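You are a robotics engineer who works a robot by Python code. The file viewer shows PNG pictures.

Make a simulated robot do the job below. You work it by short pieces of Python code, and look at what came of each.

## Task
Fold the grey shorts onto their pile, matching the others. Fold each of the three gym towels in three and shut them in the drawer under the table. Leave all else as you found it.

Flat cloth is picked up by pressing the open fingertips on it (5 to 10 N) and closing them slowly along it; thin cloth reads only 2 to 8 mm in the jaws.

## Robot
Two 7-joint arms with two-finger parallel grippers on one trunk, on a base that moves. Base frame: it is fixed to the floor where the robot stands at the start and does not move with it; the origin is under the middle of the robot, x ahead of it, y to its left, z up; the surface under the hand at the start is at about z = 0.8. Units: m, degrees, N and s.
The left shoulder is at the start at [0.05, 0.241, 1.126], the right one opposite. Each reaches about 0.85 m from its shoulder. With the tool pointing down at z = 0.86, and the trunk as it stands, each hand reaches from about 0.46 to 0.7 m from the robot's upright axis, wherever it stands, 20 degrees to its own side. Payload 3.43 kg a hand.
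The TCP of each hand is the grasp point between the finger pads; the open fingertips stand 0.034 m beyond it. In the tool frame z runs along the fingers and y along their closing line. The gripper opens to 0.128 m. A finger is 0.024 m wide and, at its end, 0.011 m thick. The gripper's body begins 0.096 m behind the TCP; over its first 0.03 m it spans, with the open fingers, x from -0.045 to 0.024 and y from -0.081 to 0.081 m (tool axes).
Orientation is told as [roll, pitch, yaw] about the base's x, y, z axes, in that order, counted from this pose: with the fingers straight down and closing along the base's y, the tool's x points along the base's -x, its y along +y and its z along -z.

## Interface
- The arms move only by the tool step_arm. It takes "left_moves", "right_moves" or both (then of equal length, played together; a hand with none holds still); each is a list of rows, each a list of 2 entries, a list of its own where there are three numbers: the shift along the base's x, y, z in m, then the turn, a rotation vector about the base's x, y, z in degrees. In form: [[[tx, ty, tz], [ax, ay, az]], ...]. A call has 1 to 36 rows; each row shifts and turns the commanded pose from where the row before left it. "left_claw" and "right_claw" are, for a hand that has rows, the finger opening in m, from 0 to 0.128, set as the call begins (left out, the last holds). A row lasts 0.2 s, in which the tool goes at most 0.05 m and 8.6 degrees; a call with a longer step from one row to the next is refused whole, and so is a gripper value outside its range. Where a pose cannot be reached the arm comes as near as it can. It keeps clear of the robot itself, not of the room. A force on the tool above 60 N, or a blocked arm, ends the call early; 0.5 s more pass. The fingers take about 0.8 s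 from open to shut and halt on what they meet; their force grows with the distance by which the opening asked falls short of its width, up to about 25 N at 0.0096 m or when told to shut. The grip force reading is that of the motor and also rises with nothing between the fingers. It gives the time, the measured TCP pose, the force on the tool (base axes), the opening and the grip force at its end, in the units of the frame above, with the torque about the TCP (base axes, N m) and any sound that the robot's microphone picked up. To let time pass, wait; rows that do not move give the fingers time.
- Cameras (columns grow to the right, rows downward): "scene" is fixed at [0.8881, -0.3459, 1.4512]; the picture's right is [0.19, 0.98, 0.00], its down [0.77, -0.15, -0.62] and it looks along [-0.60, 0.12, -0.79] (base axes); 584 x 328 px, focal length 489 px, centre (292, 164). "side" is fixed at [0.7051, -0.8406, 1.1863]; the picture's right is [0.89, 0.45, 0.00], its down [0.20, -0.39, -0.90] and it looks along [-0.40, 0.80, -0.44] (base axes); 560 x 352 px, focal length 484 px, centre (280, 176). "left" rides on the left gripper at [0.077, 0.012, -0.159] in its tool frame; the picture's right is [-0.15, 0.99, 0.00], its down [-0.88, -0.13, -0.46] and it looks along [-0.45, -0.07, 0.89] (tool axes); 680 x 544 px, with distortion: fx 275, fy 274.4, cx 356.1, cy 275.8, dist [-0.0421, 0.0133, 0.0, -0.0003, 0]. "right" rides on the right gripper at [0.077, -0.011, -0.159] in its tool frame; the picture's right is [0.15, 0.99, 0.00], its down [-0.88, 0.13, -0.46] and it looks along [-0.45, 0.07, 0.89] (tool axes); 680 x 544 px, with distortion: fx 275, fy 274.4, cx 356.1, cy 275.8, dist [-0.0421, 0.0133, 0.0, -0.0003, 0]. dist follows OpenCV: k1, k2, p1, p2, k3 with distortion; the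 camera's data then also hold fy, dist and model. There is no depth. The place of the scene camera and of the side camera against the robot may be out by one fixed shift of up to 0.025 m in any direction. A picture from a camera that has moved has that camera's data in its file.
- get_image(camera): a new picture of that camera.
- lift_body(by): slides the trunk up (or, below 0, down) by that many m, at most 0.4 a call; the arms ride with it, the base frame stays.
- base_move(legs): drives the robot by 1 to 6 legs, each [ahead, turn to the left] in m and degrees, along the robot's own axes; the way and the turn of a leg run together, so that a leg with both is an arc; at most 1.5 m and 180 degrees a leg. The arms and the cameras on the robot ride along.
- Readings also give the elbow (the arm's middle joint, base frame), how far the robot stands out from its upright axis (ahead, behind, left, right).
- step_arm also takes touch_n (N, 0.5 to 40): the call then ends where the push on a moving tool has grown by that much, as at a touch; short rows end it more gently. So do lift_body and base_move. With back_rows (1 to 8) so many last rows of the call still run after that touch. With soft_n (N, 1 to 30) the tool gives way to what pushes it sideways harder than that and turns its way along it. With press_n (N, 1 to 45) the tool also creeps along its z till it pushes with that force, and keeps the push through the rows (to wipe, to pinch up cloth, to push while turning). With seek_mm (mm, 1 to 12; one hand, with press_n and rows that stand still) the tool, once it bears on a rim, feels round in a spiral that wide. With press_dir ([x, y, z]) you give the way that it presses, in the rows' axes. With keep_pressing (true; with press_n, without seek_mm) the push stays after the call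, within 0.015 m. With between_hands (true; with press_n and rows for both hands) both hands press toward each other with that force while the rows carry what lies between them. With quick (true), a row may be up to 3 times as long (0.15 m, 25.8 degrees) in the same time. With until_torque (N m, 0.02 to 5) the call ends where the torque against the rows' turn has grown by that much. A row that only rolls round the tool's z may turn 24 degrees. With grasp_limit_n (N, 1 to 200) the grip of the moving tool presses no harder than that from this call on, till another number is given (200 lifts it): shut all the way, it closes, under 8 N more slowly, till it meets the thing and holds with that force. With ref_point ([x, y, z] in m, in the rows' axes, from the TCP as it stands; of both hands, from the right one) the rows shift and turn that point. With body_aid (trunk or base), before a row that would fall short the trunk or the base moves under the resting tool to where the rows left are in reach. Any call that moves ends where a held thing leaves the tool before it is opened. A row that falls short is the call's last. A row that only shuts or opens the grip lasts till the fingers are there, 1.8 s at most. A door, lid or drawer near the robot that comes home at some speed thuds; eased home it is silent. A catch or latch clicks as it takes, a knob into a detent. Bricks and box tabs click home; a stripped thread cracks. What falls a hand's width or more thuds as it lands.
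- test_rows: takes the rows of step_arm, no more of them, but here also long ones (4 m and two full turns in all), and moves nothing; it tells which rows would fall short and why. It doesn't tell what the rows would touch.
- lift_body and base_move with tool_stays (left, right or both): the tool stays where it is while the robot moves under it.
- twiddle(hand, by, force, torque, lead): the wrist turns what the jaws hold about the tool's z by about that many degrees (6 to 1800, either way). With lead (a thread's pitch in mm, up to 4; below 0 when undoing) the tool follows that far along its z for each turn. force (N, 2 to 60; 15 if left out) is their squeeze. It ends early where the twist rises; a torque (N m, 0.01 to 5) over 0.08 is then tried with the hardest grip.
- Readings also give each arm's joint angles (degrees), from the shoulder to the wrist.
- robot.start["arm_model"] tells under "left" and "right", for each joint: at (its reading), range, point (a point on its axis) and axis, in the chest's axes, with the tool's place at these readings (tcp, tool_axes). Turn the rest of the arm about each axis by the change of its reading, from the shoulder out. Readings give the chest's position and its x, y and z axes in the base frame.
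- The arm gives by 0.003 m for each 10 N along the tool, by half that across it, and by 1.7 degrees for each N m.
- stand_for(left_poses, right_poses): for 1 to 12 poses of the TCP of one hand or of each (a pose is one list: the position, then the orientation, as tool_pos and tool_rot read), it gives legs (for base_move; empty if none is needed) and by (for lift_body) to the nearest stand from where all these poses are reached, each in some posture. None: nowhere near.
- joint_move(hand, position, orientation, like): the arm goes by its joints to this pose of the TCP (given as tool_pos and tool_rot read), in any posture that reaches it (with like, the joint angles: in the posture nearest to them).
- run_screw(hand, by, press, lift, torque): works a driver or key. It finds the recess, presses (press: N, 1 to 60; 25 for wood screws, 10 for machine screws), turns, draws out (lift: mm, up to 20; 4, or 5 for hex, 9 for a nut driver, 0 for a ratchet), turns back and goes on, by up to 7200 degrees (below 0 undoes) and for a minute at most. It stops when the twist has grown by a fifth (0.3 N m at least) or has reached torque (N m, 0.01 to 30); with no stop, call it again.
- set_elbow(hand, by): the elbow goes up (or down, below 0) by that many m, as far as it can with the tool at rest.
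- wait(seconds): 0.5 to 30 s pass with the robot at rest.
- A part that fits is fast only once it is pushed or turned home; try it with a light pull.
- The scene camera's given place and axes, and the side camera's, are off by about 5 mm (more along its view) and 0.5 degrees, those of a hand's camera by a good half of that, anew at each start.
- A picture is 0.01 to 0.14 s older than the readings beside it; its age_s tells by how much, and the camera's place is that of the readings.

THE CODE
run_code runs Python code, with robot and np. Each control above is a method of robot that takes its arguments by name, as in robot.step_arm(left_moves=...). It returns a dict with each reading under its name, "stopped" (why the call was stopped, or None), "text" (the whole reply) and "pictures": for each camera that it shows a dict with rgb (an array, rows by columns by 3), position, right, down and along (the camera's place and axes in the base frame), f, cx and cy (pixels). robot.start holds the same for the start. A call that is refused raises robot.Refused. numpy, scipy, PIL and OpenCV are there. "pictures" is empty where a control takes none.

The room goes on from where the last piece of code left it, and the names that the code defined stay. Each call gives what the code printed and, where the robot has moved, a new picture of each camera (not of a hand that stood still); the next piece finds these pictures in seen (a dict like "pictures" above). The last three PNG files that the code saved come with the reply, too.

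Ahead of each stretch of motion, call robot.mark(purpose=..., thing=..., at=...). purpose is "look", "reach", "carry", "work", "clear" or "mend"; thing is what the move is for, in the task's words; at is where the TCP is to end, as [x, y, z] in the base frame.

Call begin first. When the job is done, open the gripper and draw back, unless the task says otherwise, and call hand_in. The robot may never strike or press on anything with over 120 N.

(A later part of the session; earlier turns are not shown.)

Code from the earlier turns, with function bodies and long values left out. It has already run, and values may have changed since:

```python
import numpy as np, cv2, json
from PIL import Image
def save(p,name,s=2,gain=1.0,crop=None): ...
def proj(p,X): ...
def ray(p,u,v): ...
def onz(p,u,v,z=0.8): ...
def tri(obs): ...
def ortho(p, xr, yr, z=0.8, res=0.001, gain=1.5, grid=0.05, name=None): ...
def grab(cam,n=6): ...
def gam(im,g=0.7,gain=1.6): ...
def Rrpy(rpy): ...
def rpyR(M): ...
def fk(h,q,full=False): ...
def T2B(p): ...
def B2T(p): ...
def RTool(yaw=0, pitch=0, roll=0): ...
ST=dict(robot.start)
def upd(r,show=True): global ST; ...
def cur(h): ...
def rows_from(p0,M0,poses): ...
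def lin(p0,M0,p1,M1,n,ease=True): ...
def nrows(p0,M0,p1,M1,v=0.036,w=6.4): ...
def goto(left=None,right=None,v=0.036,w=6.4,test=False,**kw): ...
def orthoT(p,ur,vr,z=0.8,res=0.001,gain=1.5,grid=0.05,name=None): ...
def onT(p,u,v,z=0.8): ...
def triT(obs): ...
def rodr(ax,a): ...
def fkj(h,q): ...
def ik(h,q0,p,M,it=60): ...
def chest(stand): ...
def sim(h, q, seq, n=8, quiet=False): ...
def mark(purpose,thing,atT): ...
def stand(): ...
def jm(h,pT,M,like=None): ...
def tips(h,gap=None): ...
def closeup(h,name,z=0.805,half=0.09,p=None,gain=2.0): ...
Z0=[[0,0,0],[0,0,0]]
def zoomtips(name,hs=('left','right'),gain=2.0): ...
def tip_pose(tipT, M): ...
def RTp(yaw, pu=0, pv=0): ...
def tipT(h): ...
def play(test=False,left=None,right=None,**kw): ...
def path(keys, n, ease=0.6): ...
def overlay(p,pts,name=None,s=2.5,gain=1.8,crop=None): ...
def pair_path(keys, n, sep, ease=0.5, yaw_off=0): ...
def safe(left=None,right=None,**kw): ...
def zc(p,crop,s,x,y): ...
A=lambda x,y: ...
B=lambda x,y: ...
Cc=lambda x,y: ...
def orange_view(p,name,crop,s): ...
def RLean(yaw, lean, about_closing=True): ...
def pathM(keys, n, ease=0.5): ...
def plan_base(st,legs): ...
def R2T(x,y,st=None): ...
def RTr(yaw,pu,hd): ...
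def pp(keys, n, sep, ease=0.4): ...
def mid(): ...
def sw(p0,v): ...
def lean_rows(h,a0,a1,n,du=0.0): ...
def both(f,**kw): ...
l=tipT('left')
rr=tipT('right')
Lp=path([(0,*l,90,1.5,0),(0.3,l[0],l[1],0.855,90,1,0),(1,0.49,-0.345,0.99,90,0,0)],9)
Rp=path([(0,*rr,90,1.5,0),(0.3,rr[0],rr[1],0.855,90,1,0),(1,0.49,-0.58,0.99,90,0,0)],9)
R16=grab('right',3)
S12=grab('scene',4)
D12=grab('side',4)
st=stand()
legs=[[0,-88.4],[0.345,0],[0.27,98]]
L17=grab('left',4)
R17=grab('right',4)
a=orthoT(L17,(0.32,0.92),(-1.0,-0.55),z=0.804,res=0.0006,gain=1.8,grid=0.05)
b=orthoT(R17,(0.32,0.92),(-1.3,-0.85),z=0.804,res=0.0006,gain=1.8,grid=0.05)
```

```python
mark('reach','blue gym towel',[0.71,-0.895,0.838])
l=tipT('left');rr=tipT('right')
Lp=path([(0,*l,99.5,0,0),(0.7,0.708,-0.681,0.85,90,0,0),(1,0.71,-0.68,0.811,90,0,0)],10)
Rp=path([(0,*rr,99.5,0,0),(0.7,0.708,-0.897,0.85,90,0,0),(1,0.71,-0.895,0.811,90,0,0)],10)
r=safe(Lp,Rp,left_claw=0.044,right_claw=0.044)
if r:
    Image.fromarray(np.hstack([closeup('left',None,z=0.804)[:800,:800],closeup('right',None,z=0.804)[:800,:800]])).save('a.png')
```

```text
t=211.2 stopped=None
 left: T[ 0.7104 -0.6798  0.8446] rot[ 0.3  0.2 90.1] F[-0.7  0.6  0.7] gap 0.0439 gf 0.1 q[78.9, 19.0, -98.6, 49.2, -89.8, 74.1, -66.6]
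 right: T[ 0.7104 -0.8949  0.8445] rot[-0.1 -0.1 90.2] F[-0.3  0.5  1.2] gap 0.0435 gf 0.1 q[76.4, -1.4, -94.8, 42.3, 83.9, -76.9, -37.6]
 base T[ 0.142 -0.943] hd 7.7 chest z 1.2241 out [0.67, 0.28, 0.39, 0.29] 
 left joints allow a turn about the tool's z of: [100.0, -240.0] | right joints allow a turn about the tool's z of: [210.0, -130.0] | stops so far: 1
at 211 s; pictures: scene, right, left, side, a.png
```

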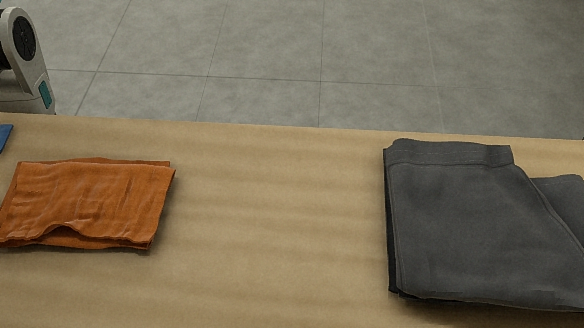

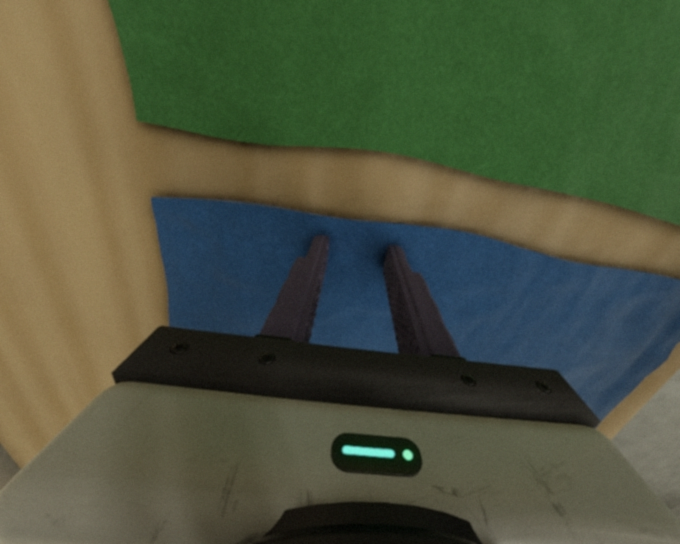

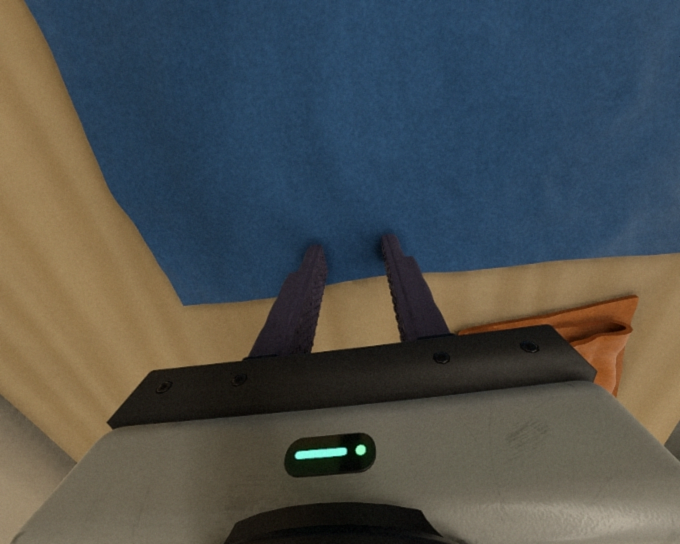

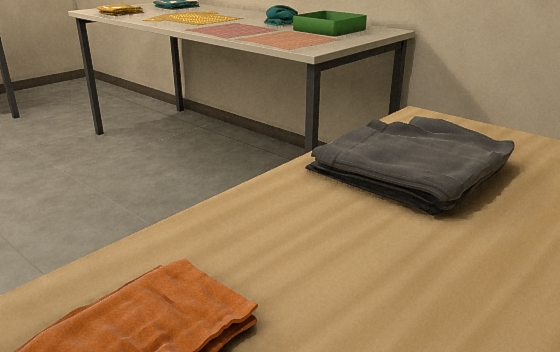

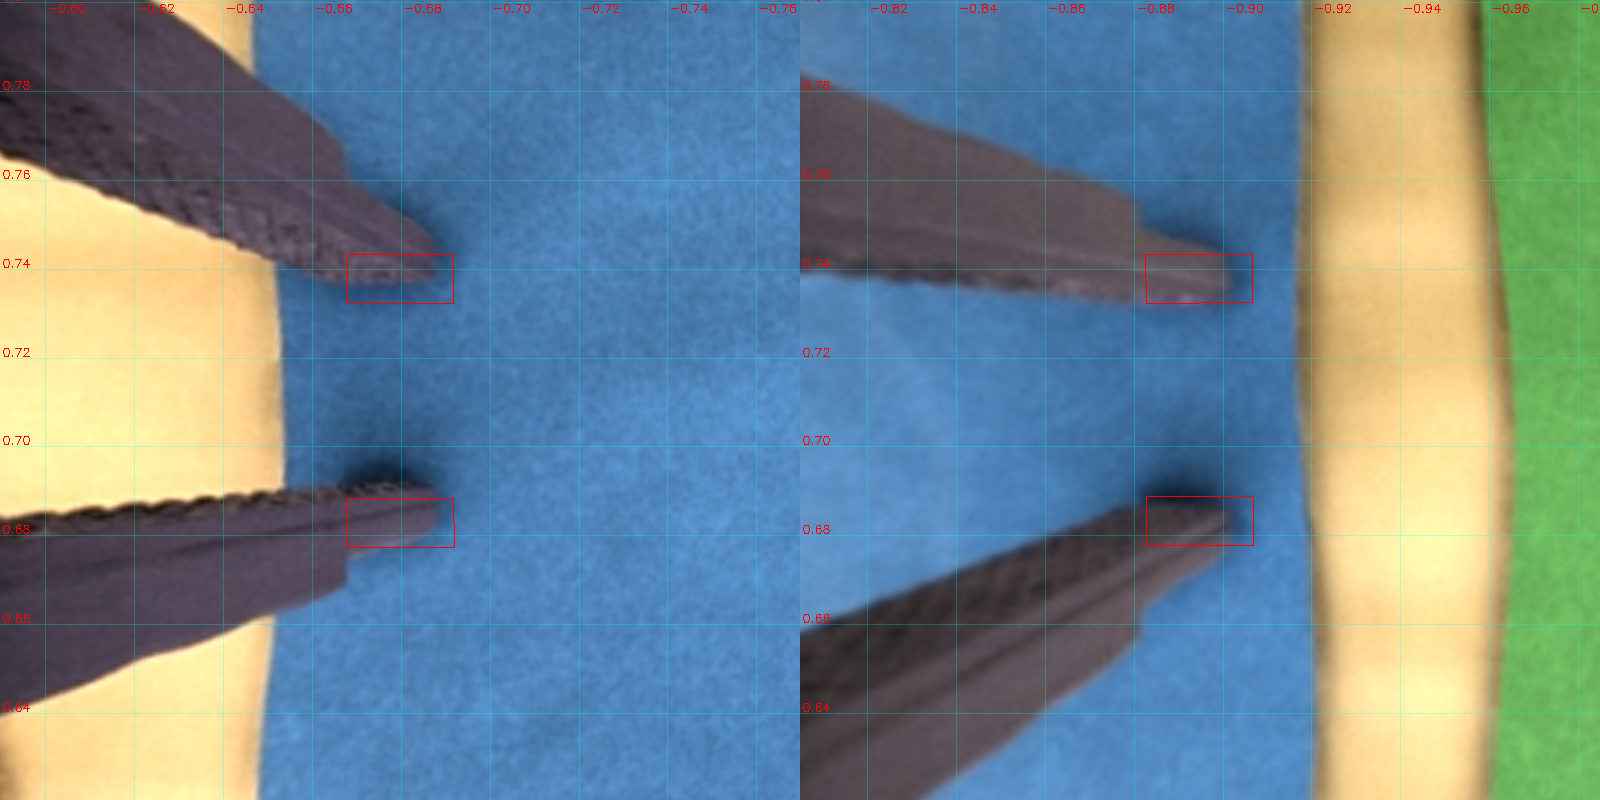

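```python
def pinch(press=7,n=7):
    upd(robot.step_arm(left_moves=[Z0]*n,right_moves=[Z0]*n,press_n=press,press_dir=[0,0,-1]))
    return upd(robot.step_arm(left_moves=[Z0]*3,right_moves=[Z0]*3,press_n=press,press_dir=[0,0,-1],left_claw=0,right_claw=0,grasp_limit_n=7.9))
r=pinch()
zoomtips('a.png',gain=2.2)
```

```text
t=212.8 stopped=None
 left: T[ 0.7109 -0.6795  0.838 ] rot[ 0.2  0.2 90.2] F[-1.9  1.4  6.6] gap 0.0439 gf 0.1 q[78.1, 18.4, -98.6, 47.7, -89.9, 73.5, -67.3]
 right: T[ 0.7103 -0.8952  0.838 ] rot[-0.3 -0.1 90.2] F[-0.1 -0.9  6.3] gap 0.0435 gf 0.0 q[75.6, -1.8, -94.8, 41.2, 83.5, -76.2, -38.2]
 base T[ 0.142 -0.943] hd 7.7 chest z 1.2242 out [0.67, 0.28, 0.38, 0.29] 
 left joints allow a turn about the tool's z of: [100.0, -240.0] | right joints allow a turn about the tool's z of: [210.0, -130.0] | stops so far: 1
t=216.8 stopped=None
 left: T[ 0.7109 -0.6805  0.8381] rot[-0.3  0.1 89.8] F[ 0.  -0.4  7. ] gap 0.0078 gf 7.8 q[78.2, 18.7, -98.7, 48.6, -90.3, 73.0, -66.9]
 right: T[ 0.7103 -0.8944  0.8382] rot[-0.2  0.1 90.3] F[ 0.9 -1.2  7.5] gap 0.0074 gf 11.8 q[75.5, -2.4, -94.5, 40.3, 83.3, -76.6, -38.7]
 base T[ 0.142 -0.943] hd 7.7 chest z 1.2241 out [0.67, 0.28, 0.39, 0.29] 
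 left joints allow a turn about the tool's z of: [100.0, -240.0] | right joints allow a turn about the tool's z of: [210.0, -130.0] | stops so far: 1
at 217 s; pictures: scene, right, left, side, a.png
```

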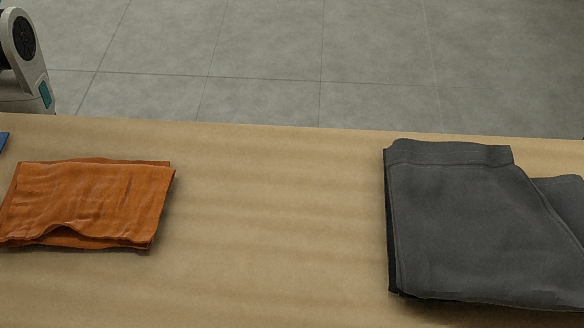

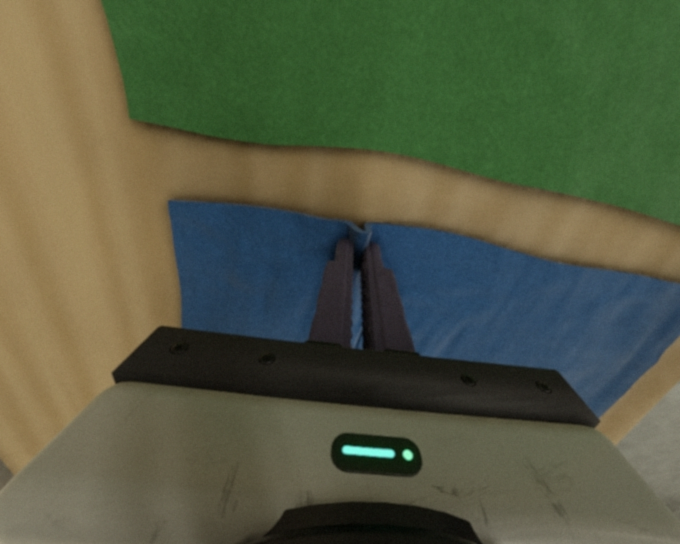

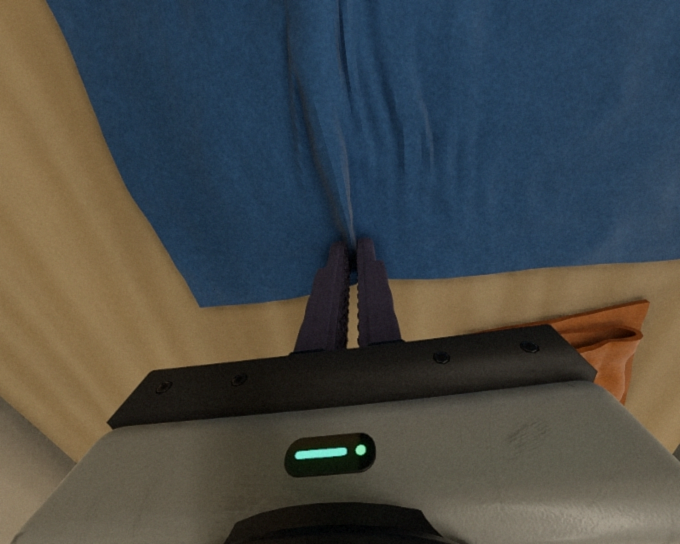

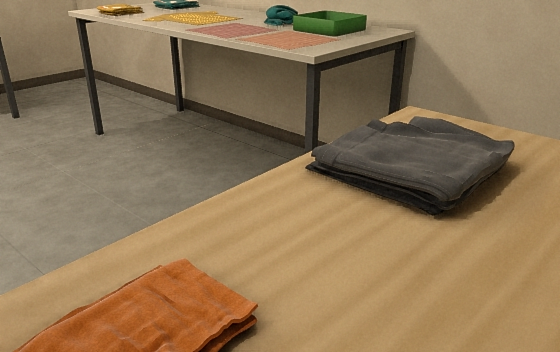

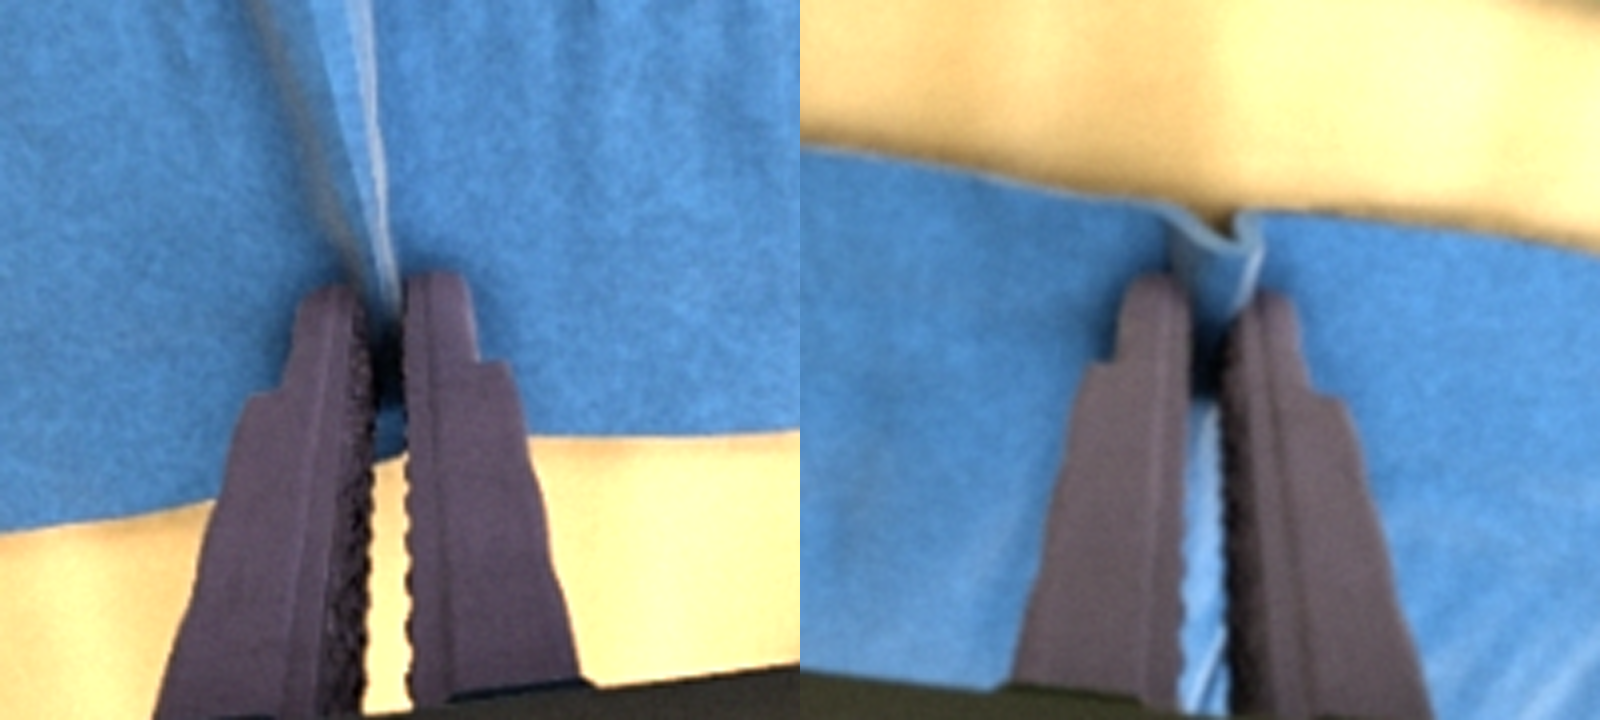

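```python
def zfold(u0,v_end,sep,lean=12,run=True):
    m=mid(); v0=m[1]
    keys=[(0,*m,0),(0.17,m[0]-0.04,v0,0.865,0),(0.38,u0+0.195,v0+0.3*(v_end-v0),0.92,0),(0.54,u0+0.14,v0+0.6*(v_end-v0),0.932,3),(0.73,u0+0.084,v_end,0.89,7),(0.9,u0+0.039,v_end,0.843,lean-1),(1,u0+0.022,v_end,0.824,lean)]
    Lp,Rp=pp(keys,24,sep,0.4)
    return safe([cur('left')]*3+Lp,[cur('right')]*3+Rp,left_claw=0,right_claw=0,grasp_limit_n=200)
mark('work','blue gym towel',[0.42,-0.887,0.857])
r=zfold(0.406,-0.779,0.215)
zoomtips('a.png',gain=2.2)
```

```text
t=222.6 stopped=None
 left: T[ 0.4198 -0.6707  0.8528] rot[-11.7   0.2  90.1] F[-0.   0.4  0.1] gap 0.0046 gf 25.2 q[75.1, 66.6, -109.8, 137.8, -131.5, 69.0, -16.8]
 right: T[ 0.4211 -0.8868  0.8533] rot[-11.8   0.1  89.8] F[1.5 1.1 1.3] gap 0.0047 gf 25.4 q[76.3, 3.5, -107.8, 115.5, 59.6, -86.4, 35.0]
 base T[ 0.142 -0.943] hd 7.7 chest z 1.224 out [0.42, 0.28, 0.58, 0.31] 
 left joints allow a turn about the tool's z of: [170.0, -200.0] | right joints allow a turn about the tool's z of: [160.0, -220.0] | stops so far: 1
at 223 s; pictures: scene, right, left, side, a.png
```

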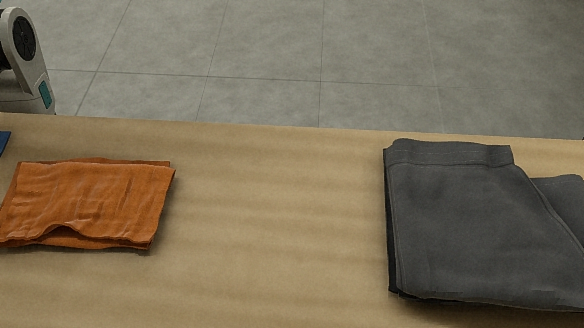

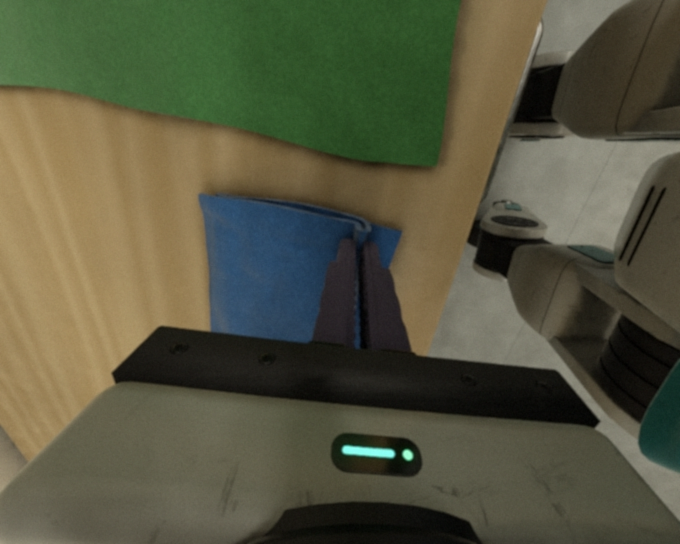

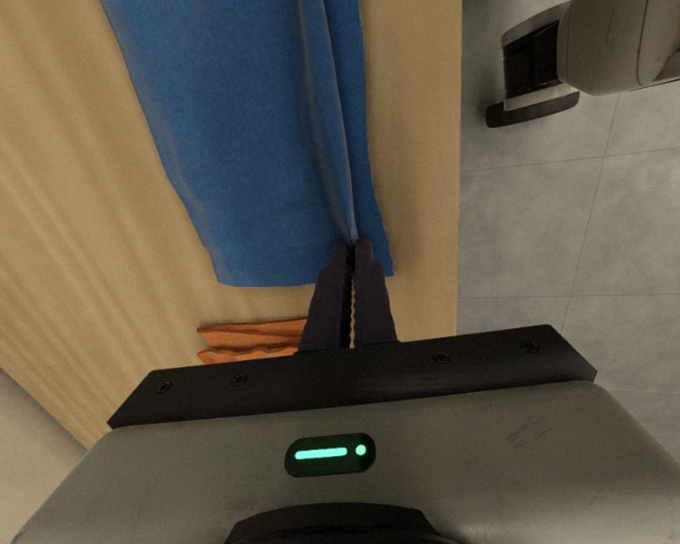

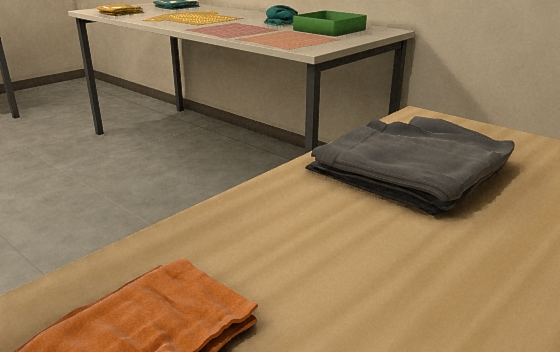

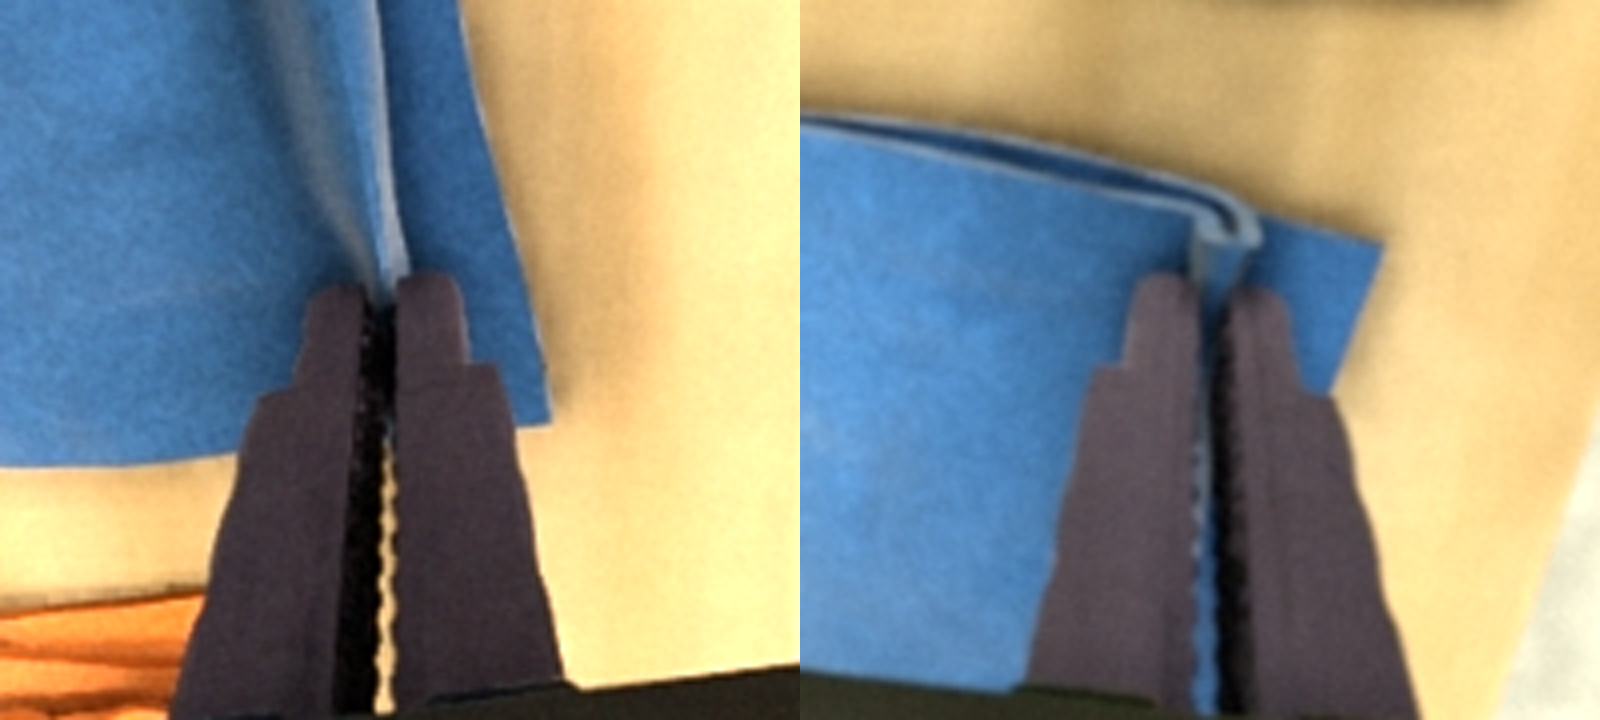

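```python
L18=grab('left',3);R18=grab('right',3)
print('near end',onT(L18,394,276,0.804),onT(R18,402,230,0.804),'far',onT(L18,220,286,0.812),onT(R18,200,194,0.812), 'elbow',B2T(ST['left_elbow']))
m=mid()
mark('clear','blue gym towel',[0.46,-0.887,0.98])
def zrelease(sep):
    m=mid()
    keys=[(0,*m,12),(0.15,m[0],m[1],0.824,12),(0.45,m[0]-0.028,m[1],0.824,2),(0.6,m[0]-0.035,m[1],0.845,0),(1,m[0]+0.04,m[1],0.95,0)]
    Lp,Rp=pp(keys,17,sep,0.2)
    return safe(Lp,Rp,left_claw=0.024,right_claw=0.024)
r=zrelease(0.215)
```

```text
near end [ 0.4027 -0.6405  0.804 ] [ 0.3982 -0.9048  0.804 ] far [ 0.5682 -0.6401  0.812 ] [ 0.5651 -0.9038  0.812 ] elbow [ 0.25501829 -0.41057724  1.181     ]
t=226.4 stopped=None
 left: T[ 0.4678 -0.6713  0.9846] rot[-0.1 -0.4 90. ] F[-1.5  1.7 -1.4] gap 0.0245 gf 0.2 q[95.1, 59.6, -96.7, 126.7, -89.5, 86.9, -30.7]
 right: T[ 0.4675 -0.8873  0.9844] rot[-0.1 -0.1 89.8] F[-0.  -1.   0.8] gap 0.0238 gf 0.0 q[86.9, 11.1, -88.0, 110.2, 87.5, -92.3, 16.7]
 base T[ 0.142 -0.943] hd 7.7 chest z 1.2247 out [0.43, 0.28, 0.56, 0.33] 
 left joints allow a turn about the tool's z of: [140.0, -200.0] | right joints allow a turn about the tool's z of: [160.0, -180.0] | stops so far: 1
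at 226 s; pictures: scene, right, left, side
```

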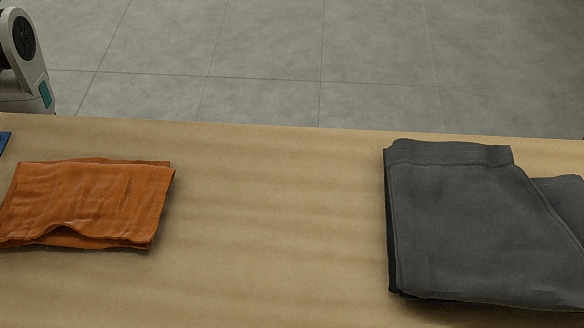

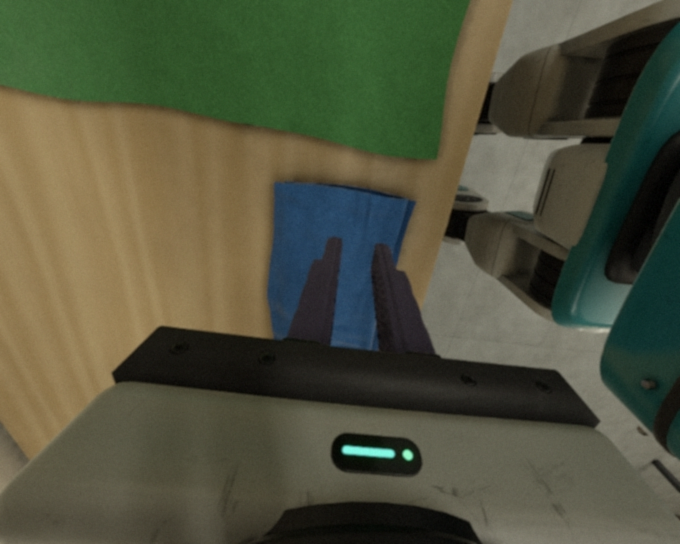

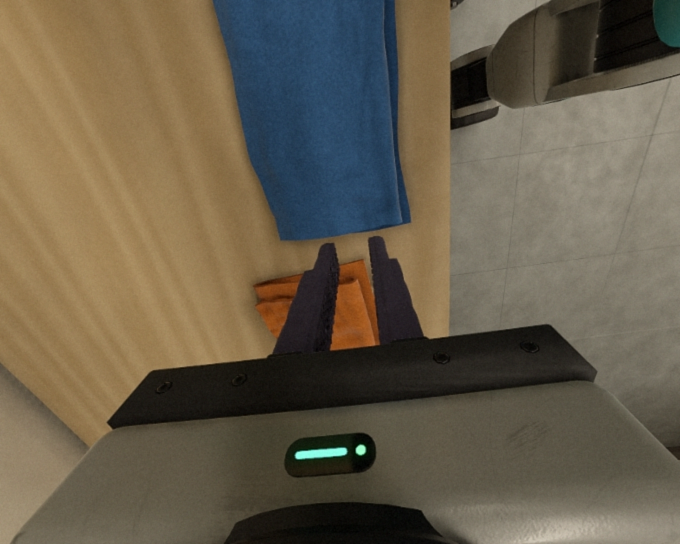

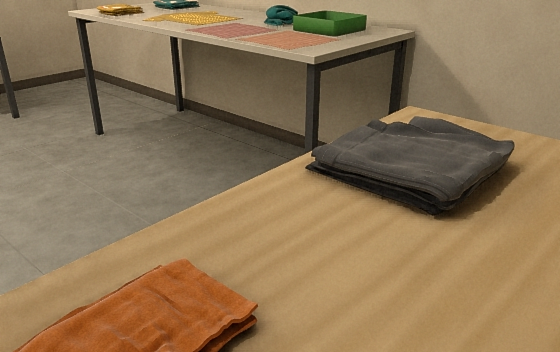

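```python
L19=grab('left',3);R19=grab('right',3)
mark('reach','green gym towel',[0.707,-1.207,0.838])
r=upd(robot.base_move(legs=[[0,-15.5]]))
l=tipT('left');rr=tipT('right')
Lp=path([(0,*l,74.5,0,0),(0.75,0.70,-0.987,0.86,90,0,0),(1,0.707,-0.992,0.825,90,0,0)],12)
Rp=path([(0,*rr,74.5,0,0),(0.75,0.695,-1.203,0.86,90,0,0),(1,0.707,-1.207,0.825,90,0,0)],12)
r=safe(Lp,Rp,left_claw=0.044,right_claw=0.044)
if r:
    Image.fromarray(np.hstack([closeup('left',None,z=0.804)[:800,:800],closeup('right',None,z=0.804)[:800,:800]])).save('a.png')
```

```text
t=227.9 stopped=None
 left: T[ 0.5301 -0.7687  0.9842] rot[-0.2 -0.4 74.6] F[-0.7  1.   0.4] gap 0.0245 gf 0.0 q[95.1, 59.5, -96.7, 126.7, -89.7, 86.8, -30.5]
 right: T[ 0.4713 -0.9758  0.984 ] rot[-0.2 -0.1 74.4] F[ 0.8 -1.5  0.6] gap 0.0238 gf 0.0 q[86.9, 11.1, -88.1, 110.3, 87.4, -92.3, 16.9]
 base T[ 0.14  -0.947] hd -7.9 chest z 1.2248 out [0.43, 0.28, 0.56, 0.33] 
 stops so far: 1
Traceback (most recent call last):
  File "code77", line 8, in <module>
    r=safe(Lp,Rp,left_claw=0.044,right_claw=0.044)
  File "code34", line 17, in safe
    return upd(robot.step_arm(**a,**kw))
               ~~~~~~~~~~~~~~^^^^^^^^^^
Refused: row 3 steps farther than a row can; nothing moved
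at 228 s; pictures: scene, right, left, side
```

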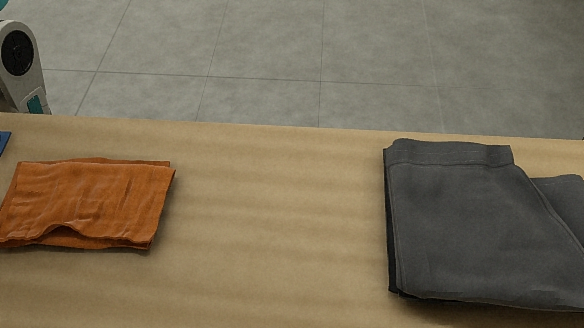

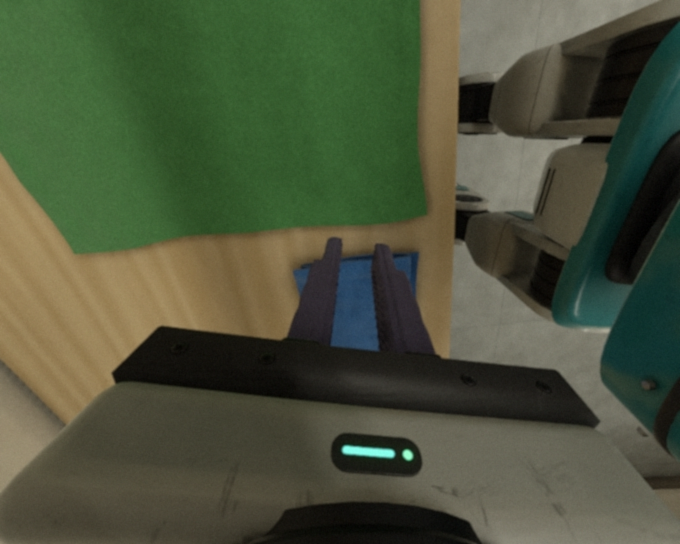

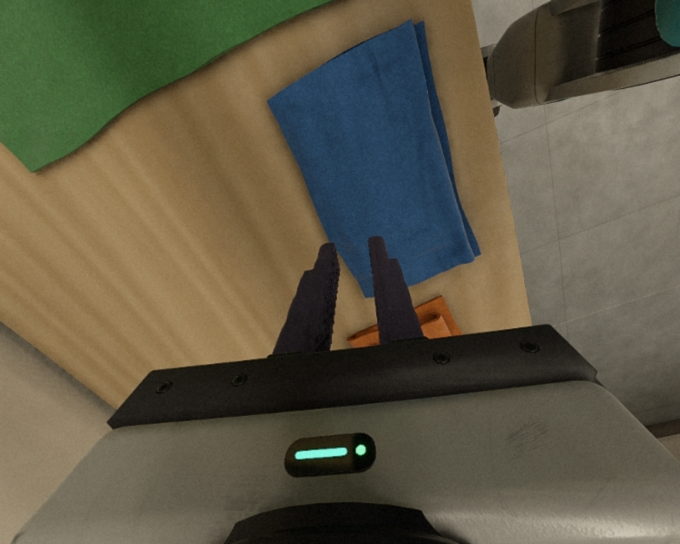

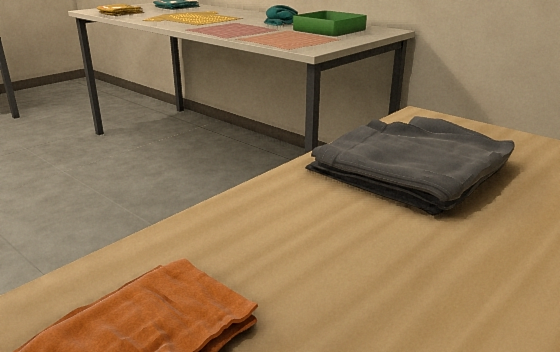

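```python
L20=grab('left',3);R20=grab('right',3)
print('green near',onT(R20,427,214,0.804),'far',onT(R20,76,252,0.804),onT(L20,33,172,0.804))
l=tipT('left');rr=tipT('right')
Lp=path([(0,*l,74.5,0,0),(0.78,0.70,-0.987,0.86,90,0,0),(1,0.707,-0.992,0.82,90,0,0)],16,0.5)
Rp=path([(0,*rr,74.5,0,0),(0.78,0.695,-1.203,0.86,90,0,0),(1,0.707,-1.207,0.82,90,0,0)],16,0.5)
r=safe(Lp,Rp,left_claw=0.044,right_claw=0.044)
if r:
    Image.fromarray(np.hstack([closeup('left',None,z=0.804)[:800,:800],closeup('right',None,z=0.804)[:800,:800]])).save('a.png')
```

```text
green near [ 0.3857 -0.9555  0.804 ] far [ 0.8613 -0.964   0.804 ] [ 0.8672 -0.9633  0.804 ]
t=231.6 stopped=None
 left: T[ 0.7078 -0.9918  0.8542] rot[ 0.2 -0.2 89.8] F[-1.8  1.8  0.2] gap 0.0445 gf 0.1 q[78.7, 2.2, -97.7, 47.9, -93.1, 76.7, -35.5]
 right: T[ 0.7069 -1.2074  0.8543] rot[-0.1 -0.1 90.2] F[ 0.5 -1.9  1.3] gap 0.0437 gf 0.1 q[75.9, 19.2, -89.5, 51.9, 82.0, -78.5, -64.6]
 base T[ 0.14  -0.947] hd -7.9 chest z 1.2254 out [0.66, 0.28, 0.3, 0.39] 
 left joints allow a turn about the tool's z of: [130.0, -200.0] | right joints allow a turn about the tool's z of: [240.0, -100.0] | stops so far: 1
at 232 s; pictures: scene, right, left, side, a.png
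```

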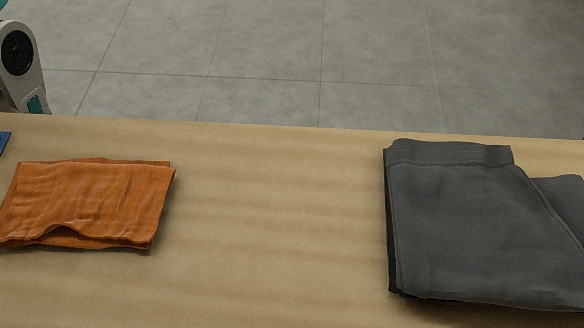

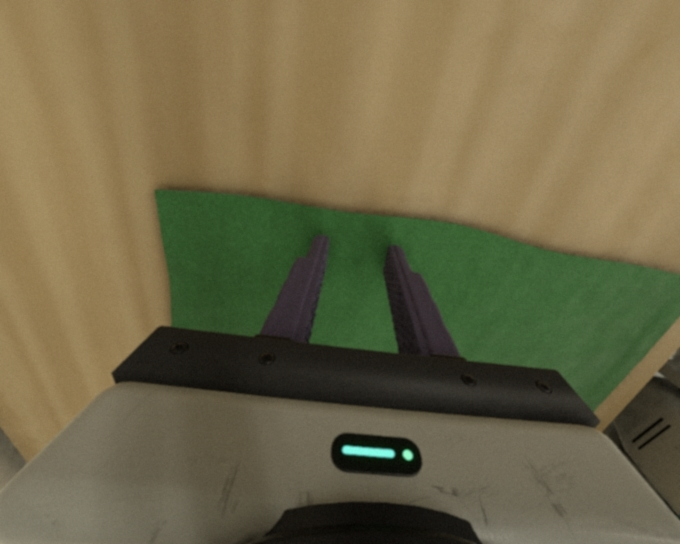

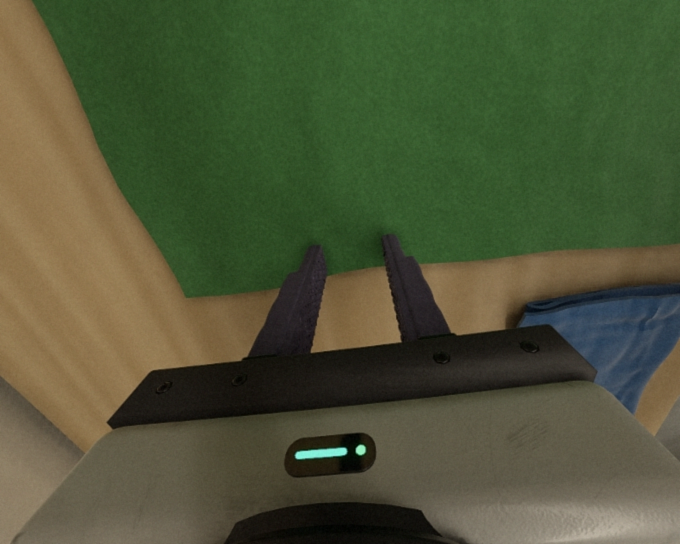

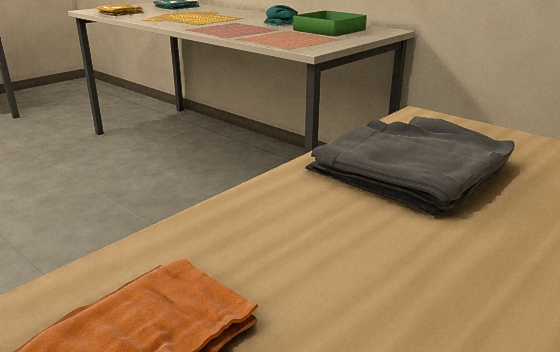

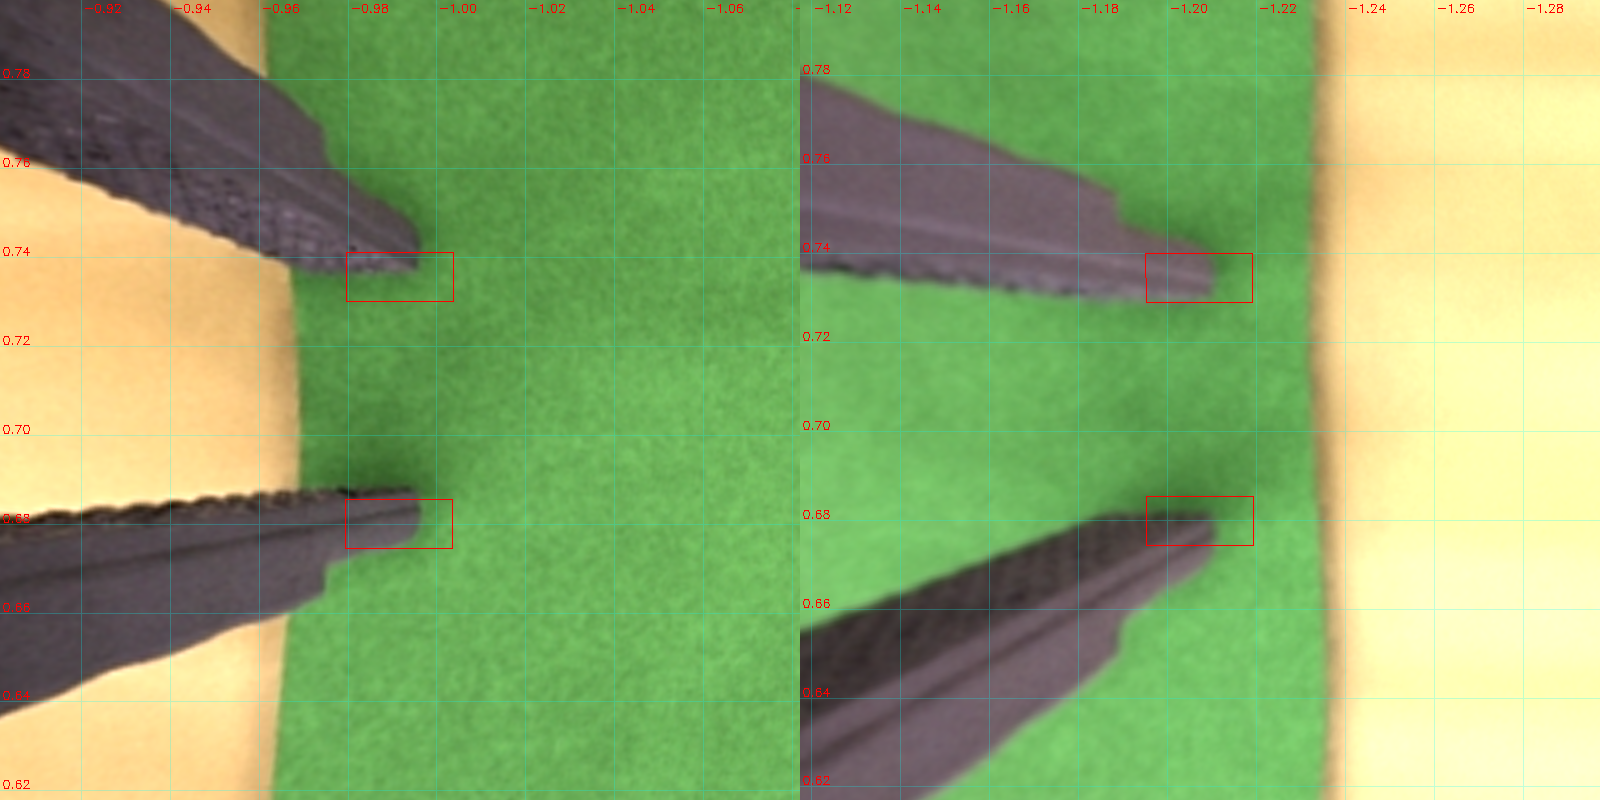

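```python
goto(([0.707,-0.992,0.844],RTool(90)),([0.707,-1.207,0.844],RTool(90)),v=0.01)
r=pinch(n=6)
ok=all(0.004<ST[h+'_finger_gap']<0.012 for h in ('left','right'))
print(ok)
if ok:
    mark('work','green gym towel',[0.415,-1.20,0.857])
    r=zfold(0.400,-1.091,0.215)
    zoomtips('a.png',gain=2.2)
```

```text
t=232.3 stopped=None
 left: T[ 0.7063 -0.9924  0.8439] rot[-0.3  0.3 90.3] F[-0.4  1.1  0.1] gap 0.0445 gf 0.0 q[77.7, 2.6, -98.1, 48.6, -93.8, 75.0, -34.5]
 right: T[ 0.7068 -1.2077  0.8437] rot[ 0.1 -0.1 89.7] F[ 1.4 -0.9  1.3] gap 0.0437 gf 0.2 q[74.9, 18.5, -89.5, 50.6, 81.7, -77.6, -64.7]
 base T[ 0.14  -0.947] hd -7.9 chest z 1.2254 out [0.66, 0.28, 0.3, 0.38] 
 left joints allow a turn about the tool's z of: [130.0, -200.0] | right joints allow a turn about the tool's z of: [240.0, -100.0] | stops so far: 1
t=233.7 stopped=None
 left: T[ 0.7063 -0.9923  0.8379] rot[-0.3  0.3 90.3] F[-1.6  1.3  6.6] gap 0.0445 gf 0.0 q[77.0, 2.0, -98.2, 47.2, -94.0, 74.5, -35.1]
 right: T[ 0.7069 -1.2074  0.8379] rot[-0.1 -0.1 89.7] F[ 0.5 -0.7  5.3] gap 0.0437 gf 0.0 q[74.2, 18.0, -89.5, 49.5, 81.4, -76.9, -65.3]
 base T[ 0.14  -0.947] hd -7.9 chest z 1.2255 out [0.66, 0.28, 0.3, 0.38] 
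 left joints allow a turn about the tool's z of: [130.0, -210.0] | right joints allow a turn about the tool's z of: [240.0, -100.0] | stops so far: 1
t=237.8 stopped=None
 left: T[ 0.7059 -0.9931  0.8382] rot[-0.3  0.3 90.3] F[-1.7  1.3 10.3] gap 0.0091 gf 7.7 q[77.0, 1.8, -98.2, 46.8, -93.8, 74.6, -35.3]
 right: T[ 0.7076 -1.2067  0.8376] rot[ 0.   0.2 89.7] F[-0.6  1.2  7.4] gap 0.0051 gf 8.6 q[74.1, 17.4, -89.4, 48.6, 81.1, -77.1, -65.5]
 base T[ 0.14  -0.947] hd -7.9 chest z 1.2254 out [0.66, 0.28, 0.3, 0.38] 
 left joints allow a turn about the tool's z of: [130.0, -210.0] | right joints allow a turn about the tool's z of: [240.0, -100.0] | stops so far: 1
True
t=243.7 stopped=None
 left: T[ 0.4154 -0.9826  0.8527] rot[-11.8  -0.1  90. ] F[ 0.  -0.9  0.3] gap 0.0049 gf 17.1 q[78.7, 7.2, -111.0, 121.5, -121.1, 84.6, 38.1]
 right: T[ 0.4143 -1.1987  0.8538] rot[-11.8   0.   90. ] F[ 1.9 -0.5  0.9] gap 0.0042 gf 25.0 q[64.2, 61.5, -98.6, 139.1, 46.2, -76.5, -14.1]
 base T[ 0.14  -0.947] hd -7.9 chest z 1.224 out [0.42, 0.28, 0.33, 0.56] 
 left joints allow a turn about the tool's z of: [220.0, -160.0] | right joints allow a turn about the tool's z of: [260.0, -180.0] | stops so far: 1
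at 244 s; pictures: scene, right, left, side, a.png
```

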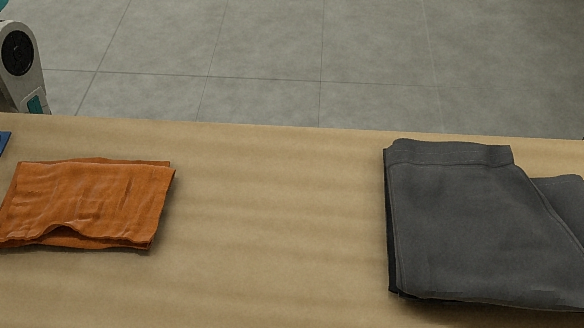

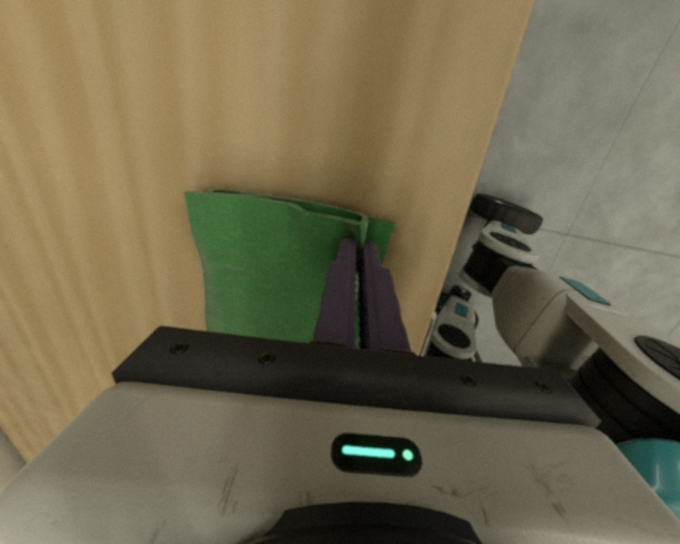

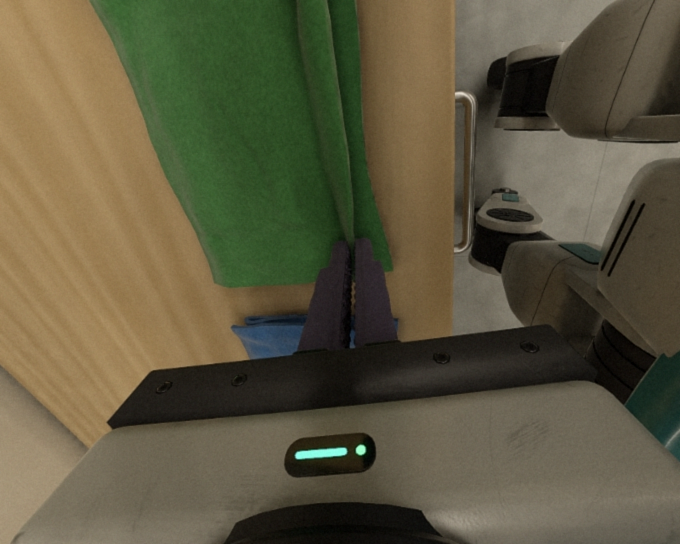

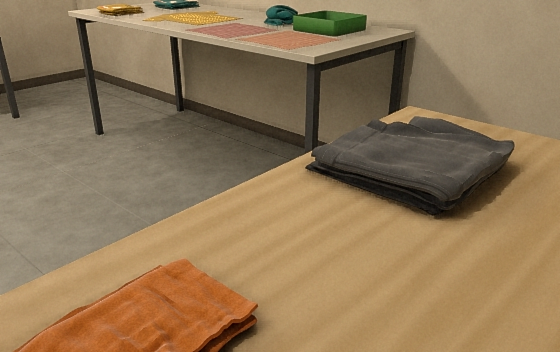

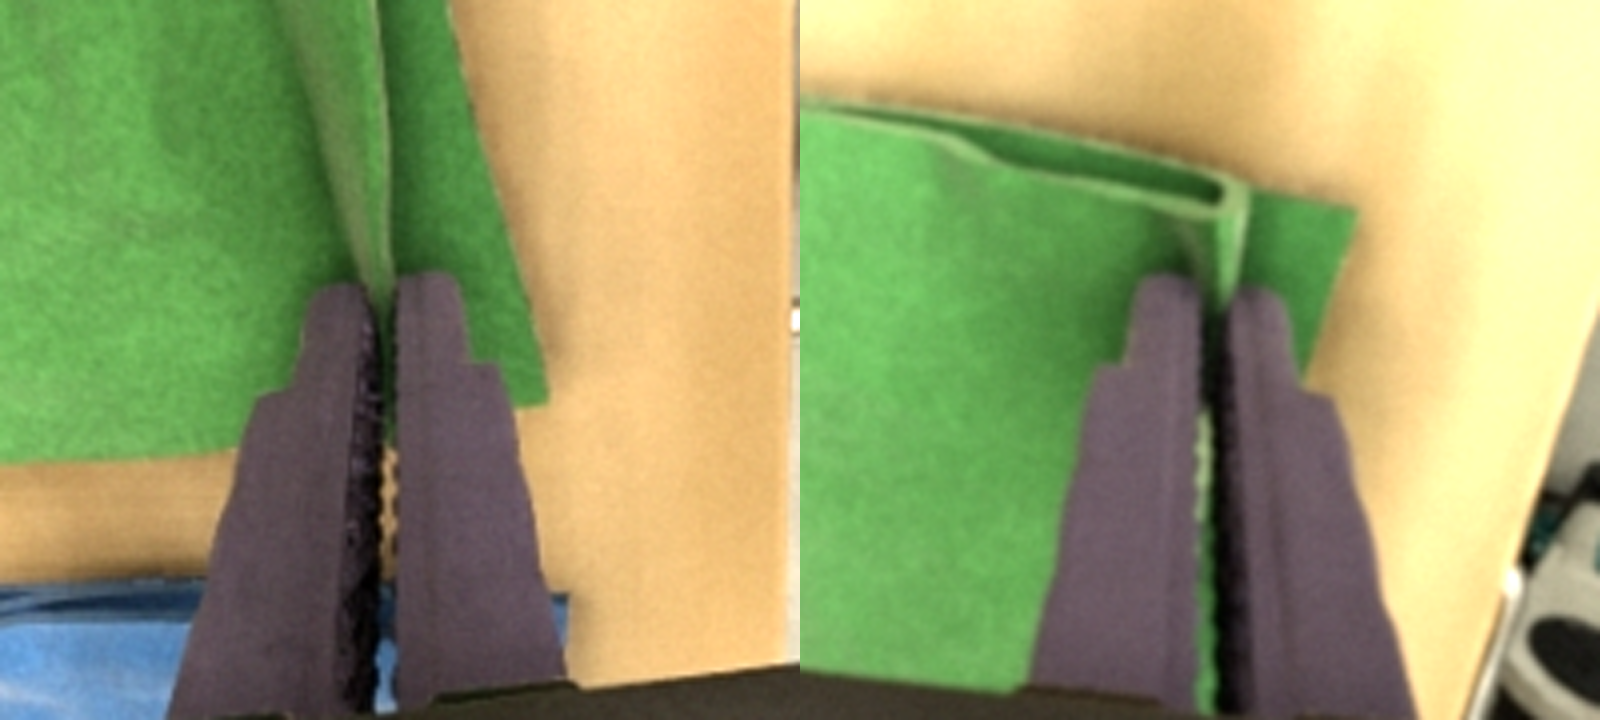

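```python
L21=grab('left',4)
mark('clear','green gym towel',[0.46,-1.2,0.98])
r=zrelease(0.215)
L22=grab('left',4);R22=grab('right',4)
a=orthoT(L22,(0.36,0.62),(-1.26,-0.92),z=0.812,res=0.00045,gain=1.8,grid=0.02)
b=orthoT(R22,(0.36,0.62),(-1.26,-0.92),z=0.812,res=0.00045,gain=1.8,grid=0.02)
Image.fromarray(np.hstack([a,b])).save('a.png')
save(L21,'b.png',5,1.8,crop=(420,70,540,280));save(L22,'c.png',5,1.8,crop=(420,70,540,280))
```

```text
t=247.7 stopped=None
 left: T[ 0.4618 -0.9834  0.9845] rot[ 0.1  0.1 90. ] F[-0.1  0.7  0.2] gap 0.0239 gf 0.0 q[90.3, 16.4, -91.2, 116.0, -90.1, 88.7, 17.5]
 right: T[ 0.4619 -1.1978  0.9842] rot[ 0.1 -0.1 90.3] F[ 0.2 -0.4 -0.1] gap 0.0241 gf 0.1 q[83.7, 54.8, -83.9, 127.7, 87.8, -92.8, -25.6]
 base T[ 0.14  -0.947] hd -7.9 chest z 1.225 out [0.42, 0.28, 0.36, 0.54] 
 left joints allow a turn about the tool's z of: [190.0, -150.0] | right joints allow a turn about the tool's z of: [190.0, -140.0] | stops so far: 1
at 248 s; pictures: scene, right, left, side, a.png, b.png, c.png
```

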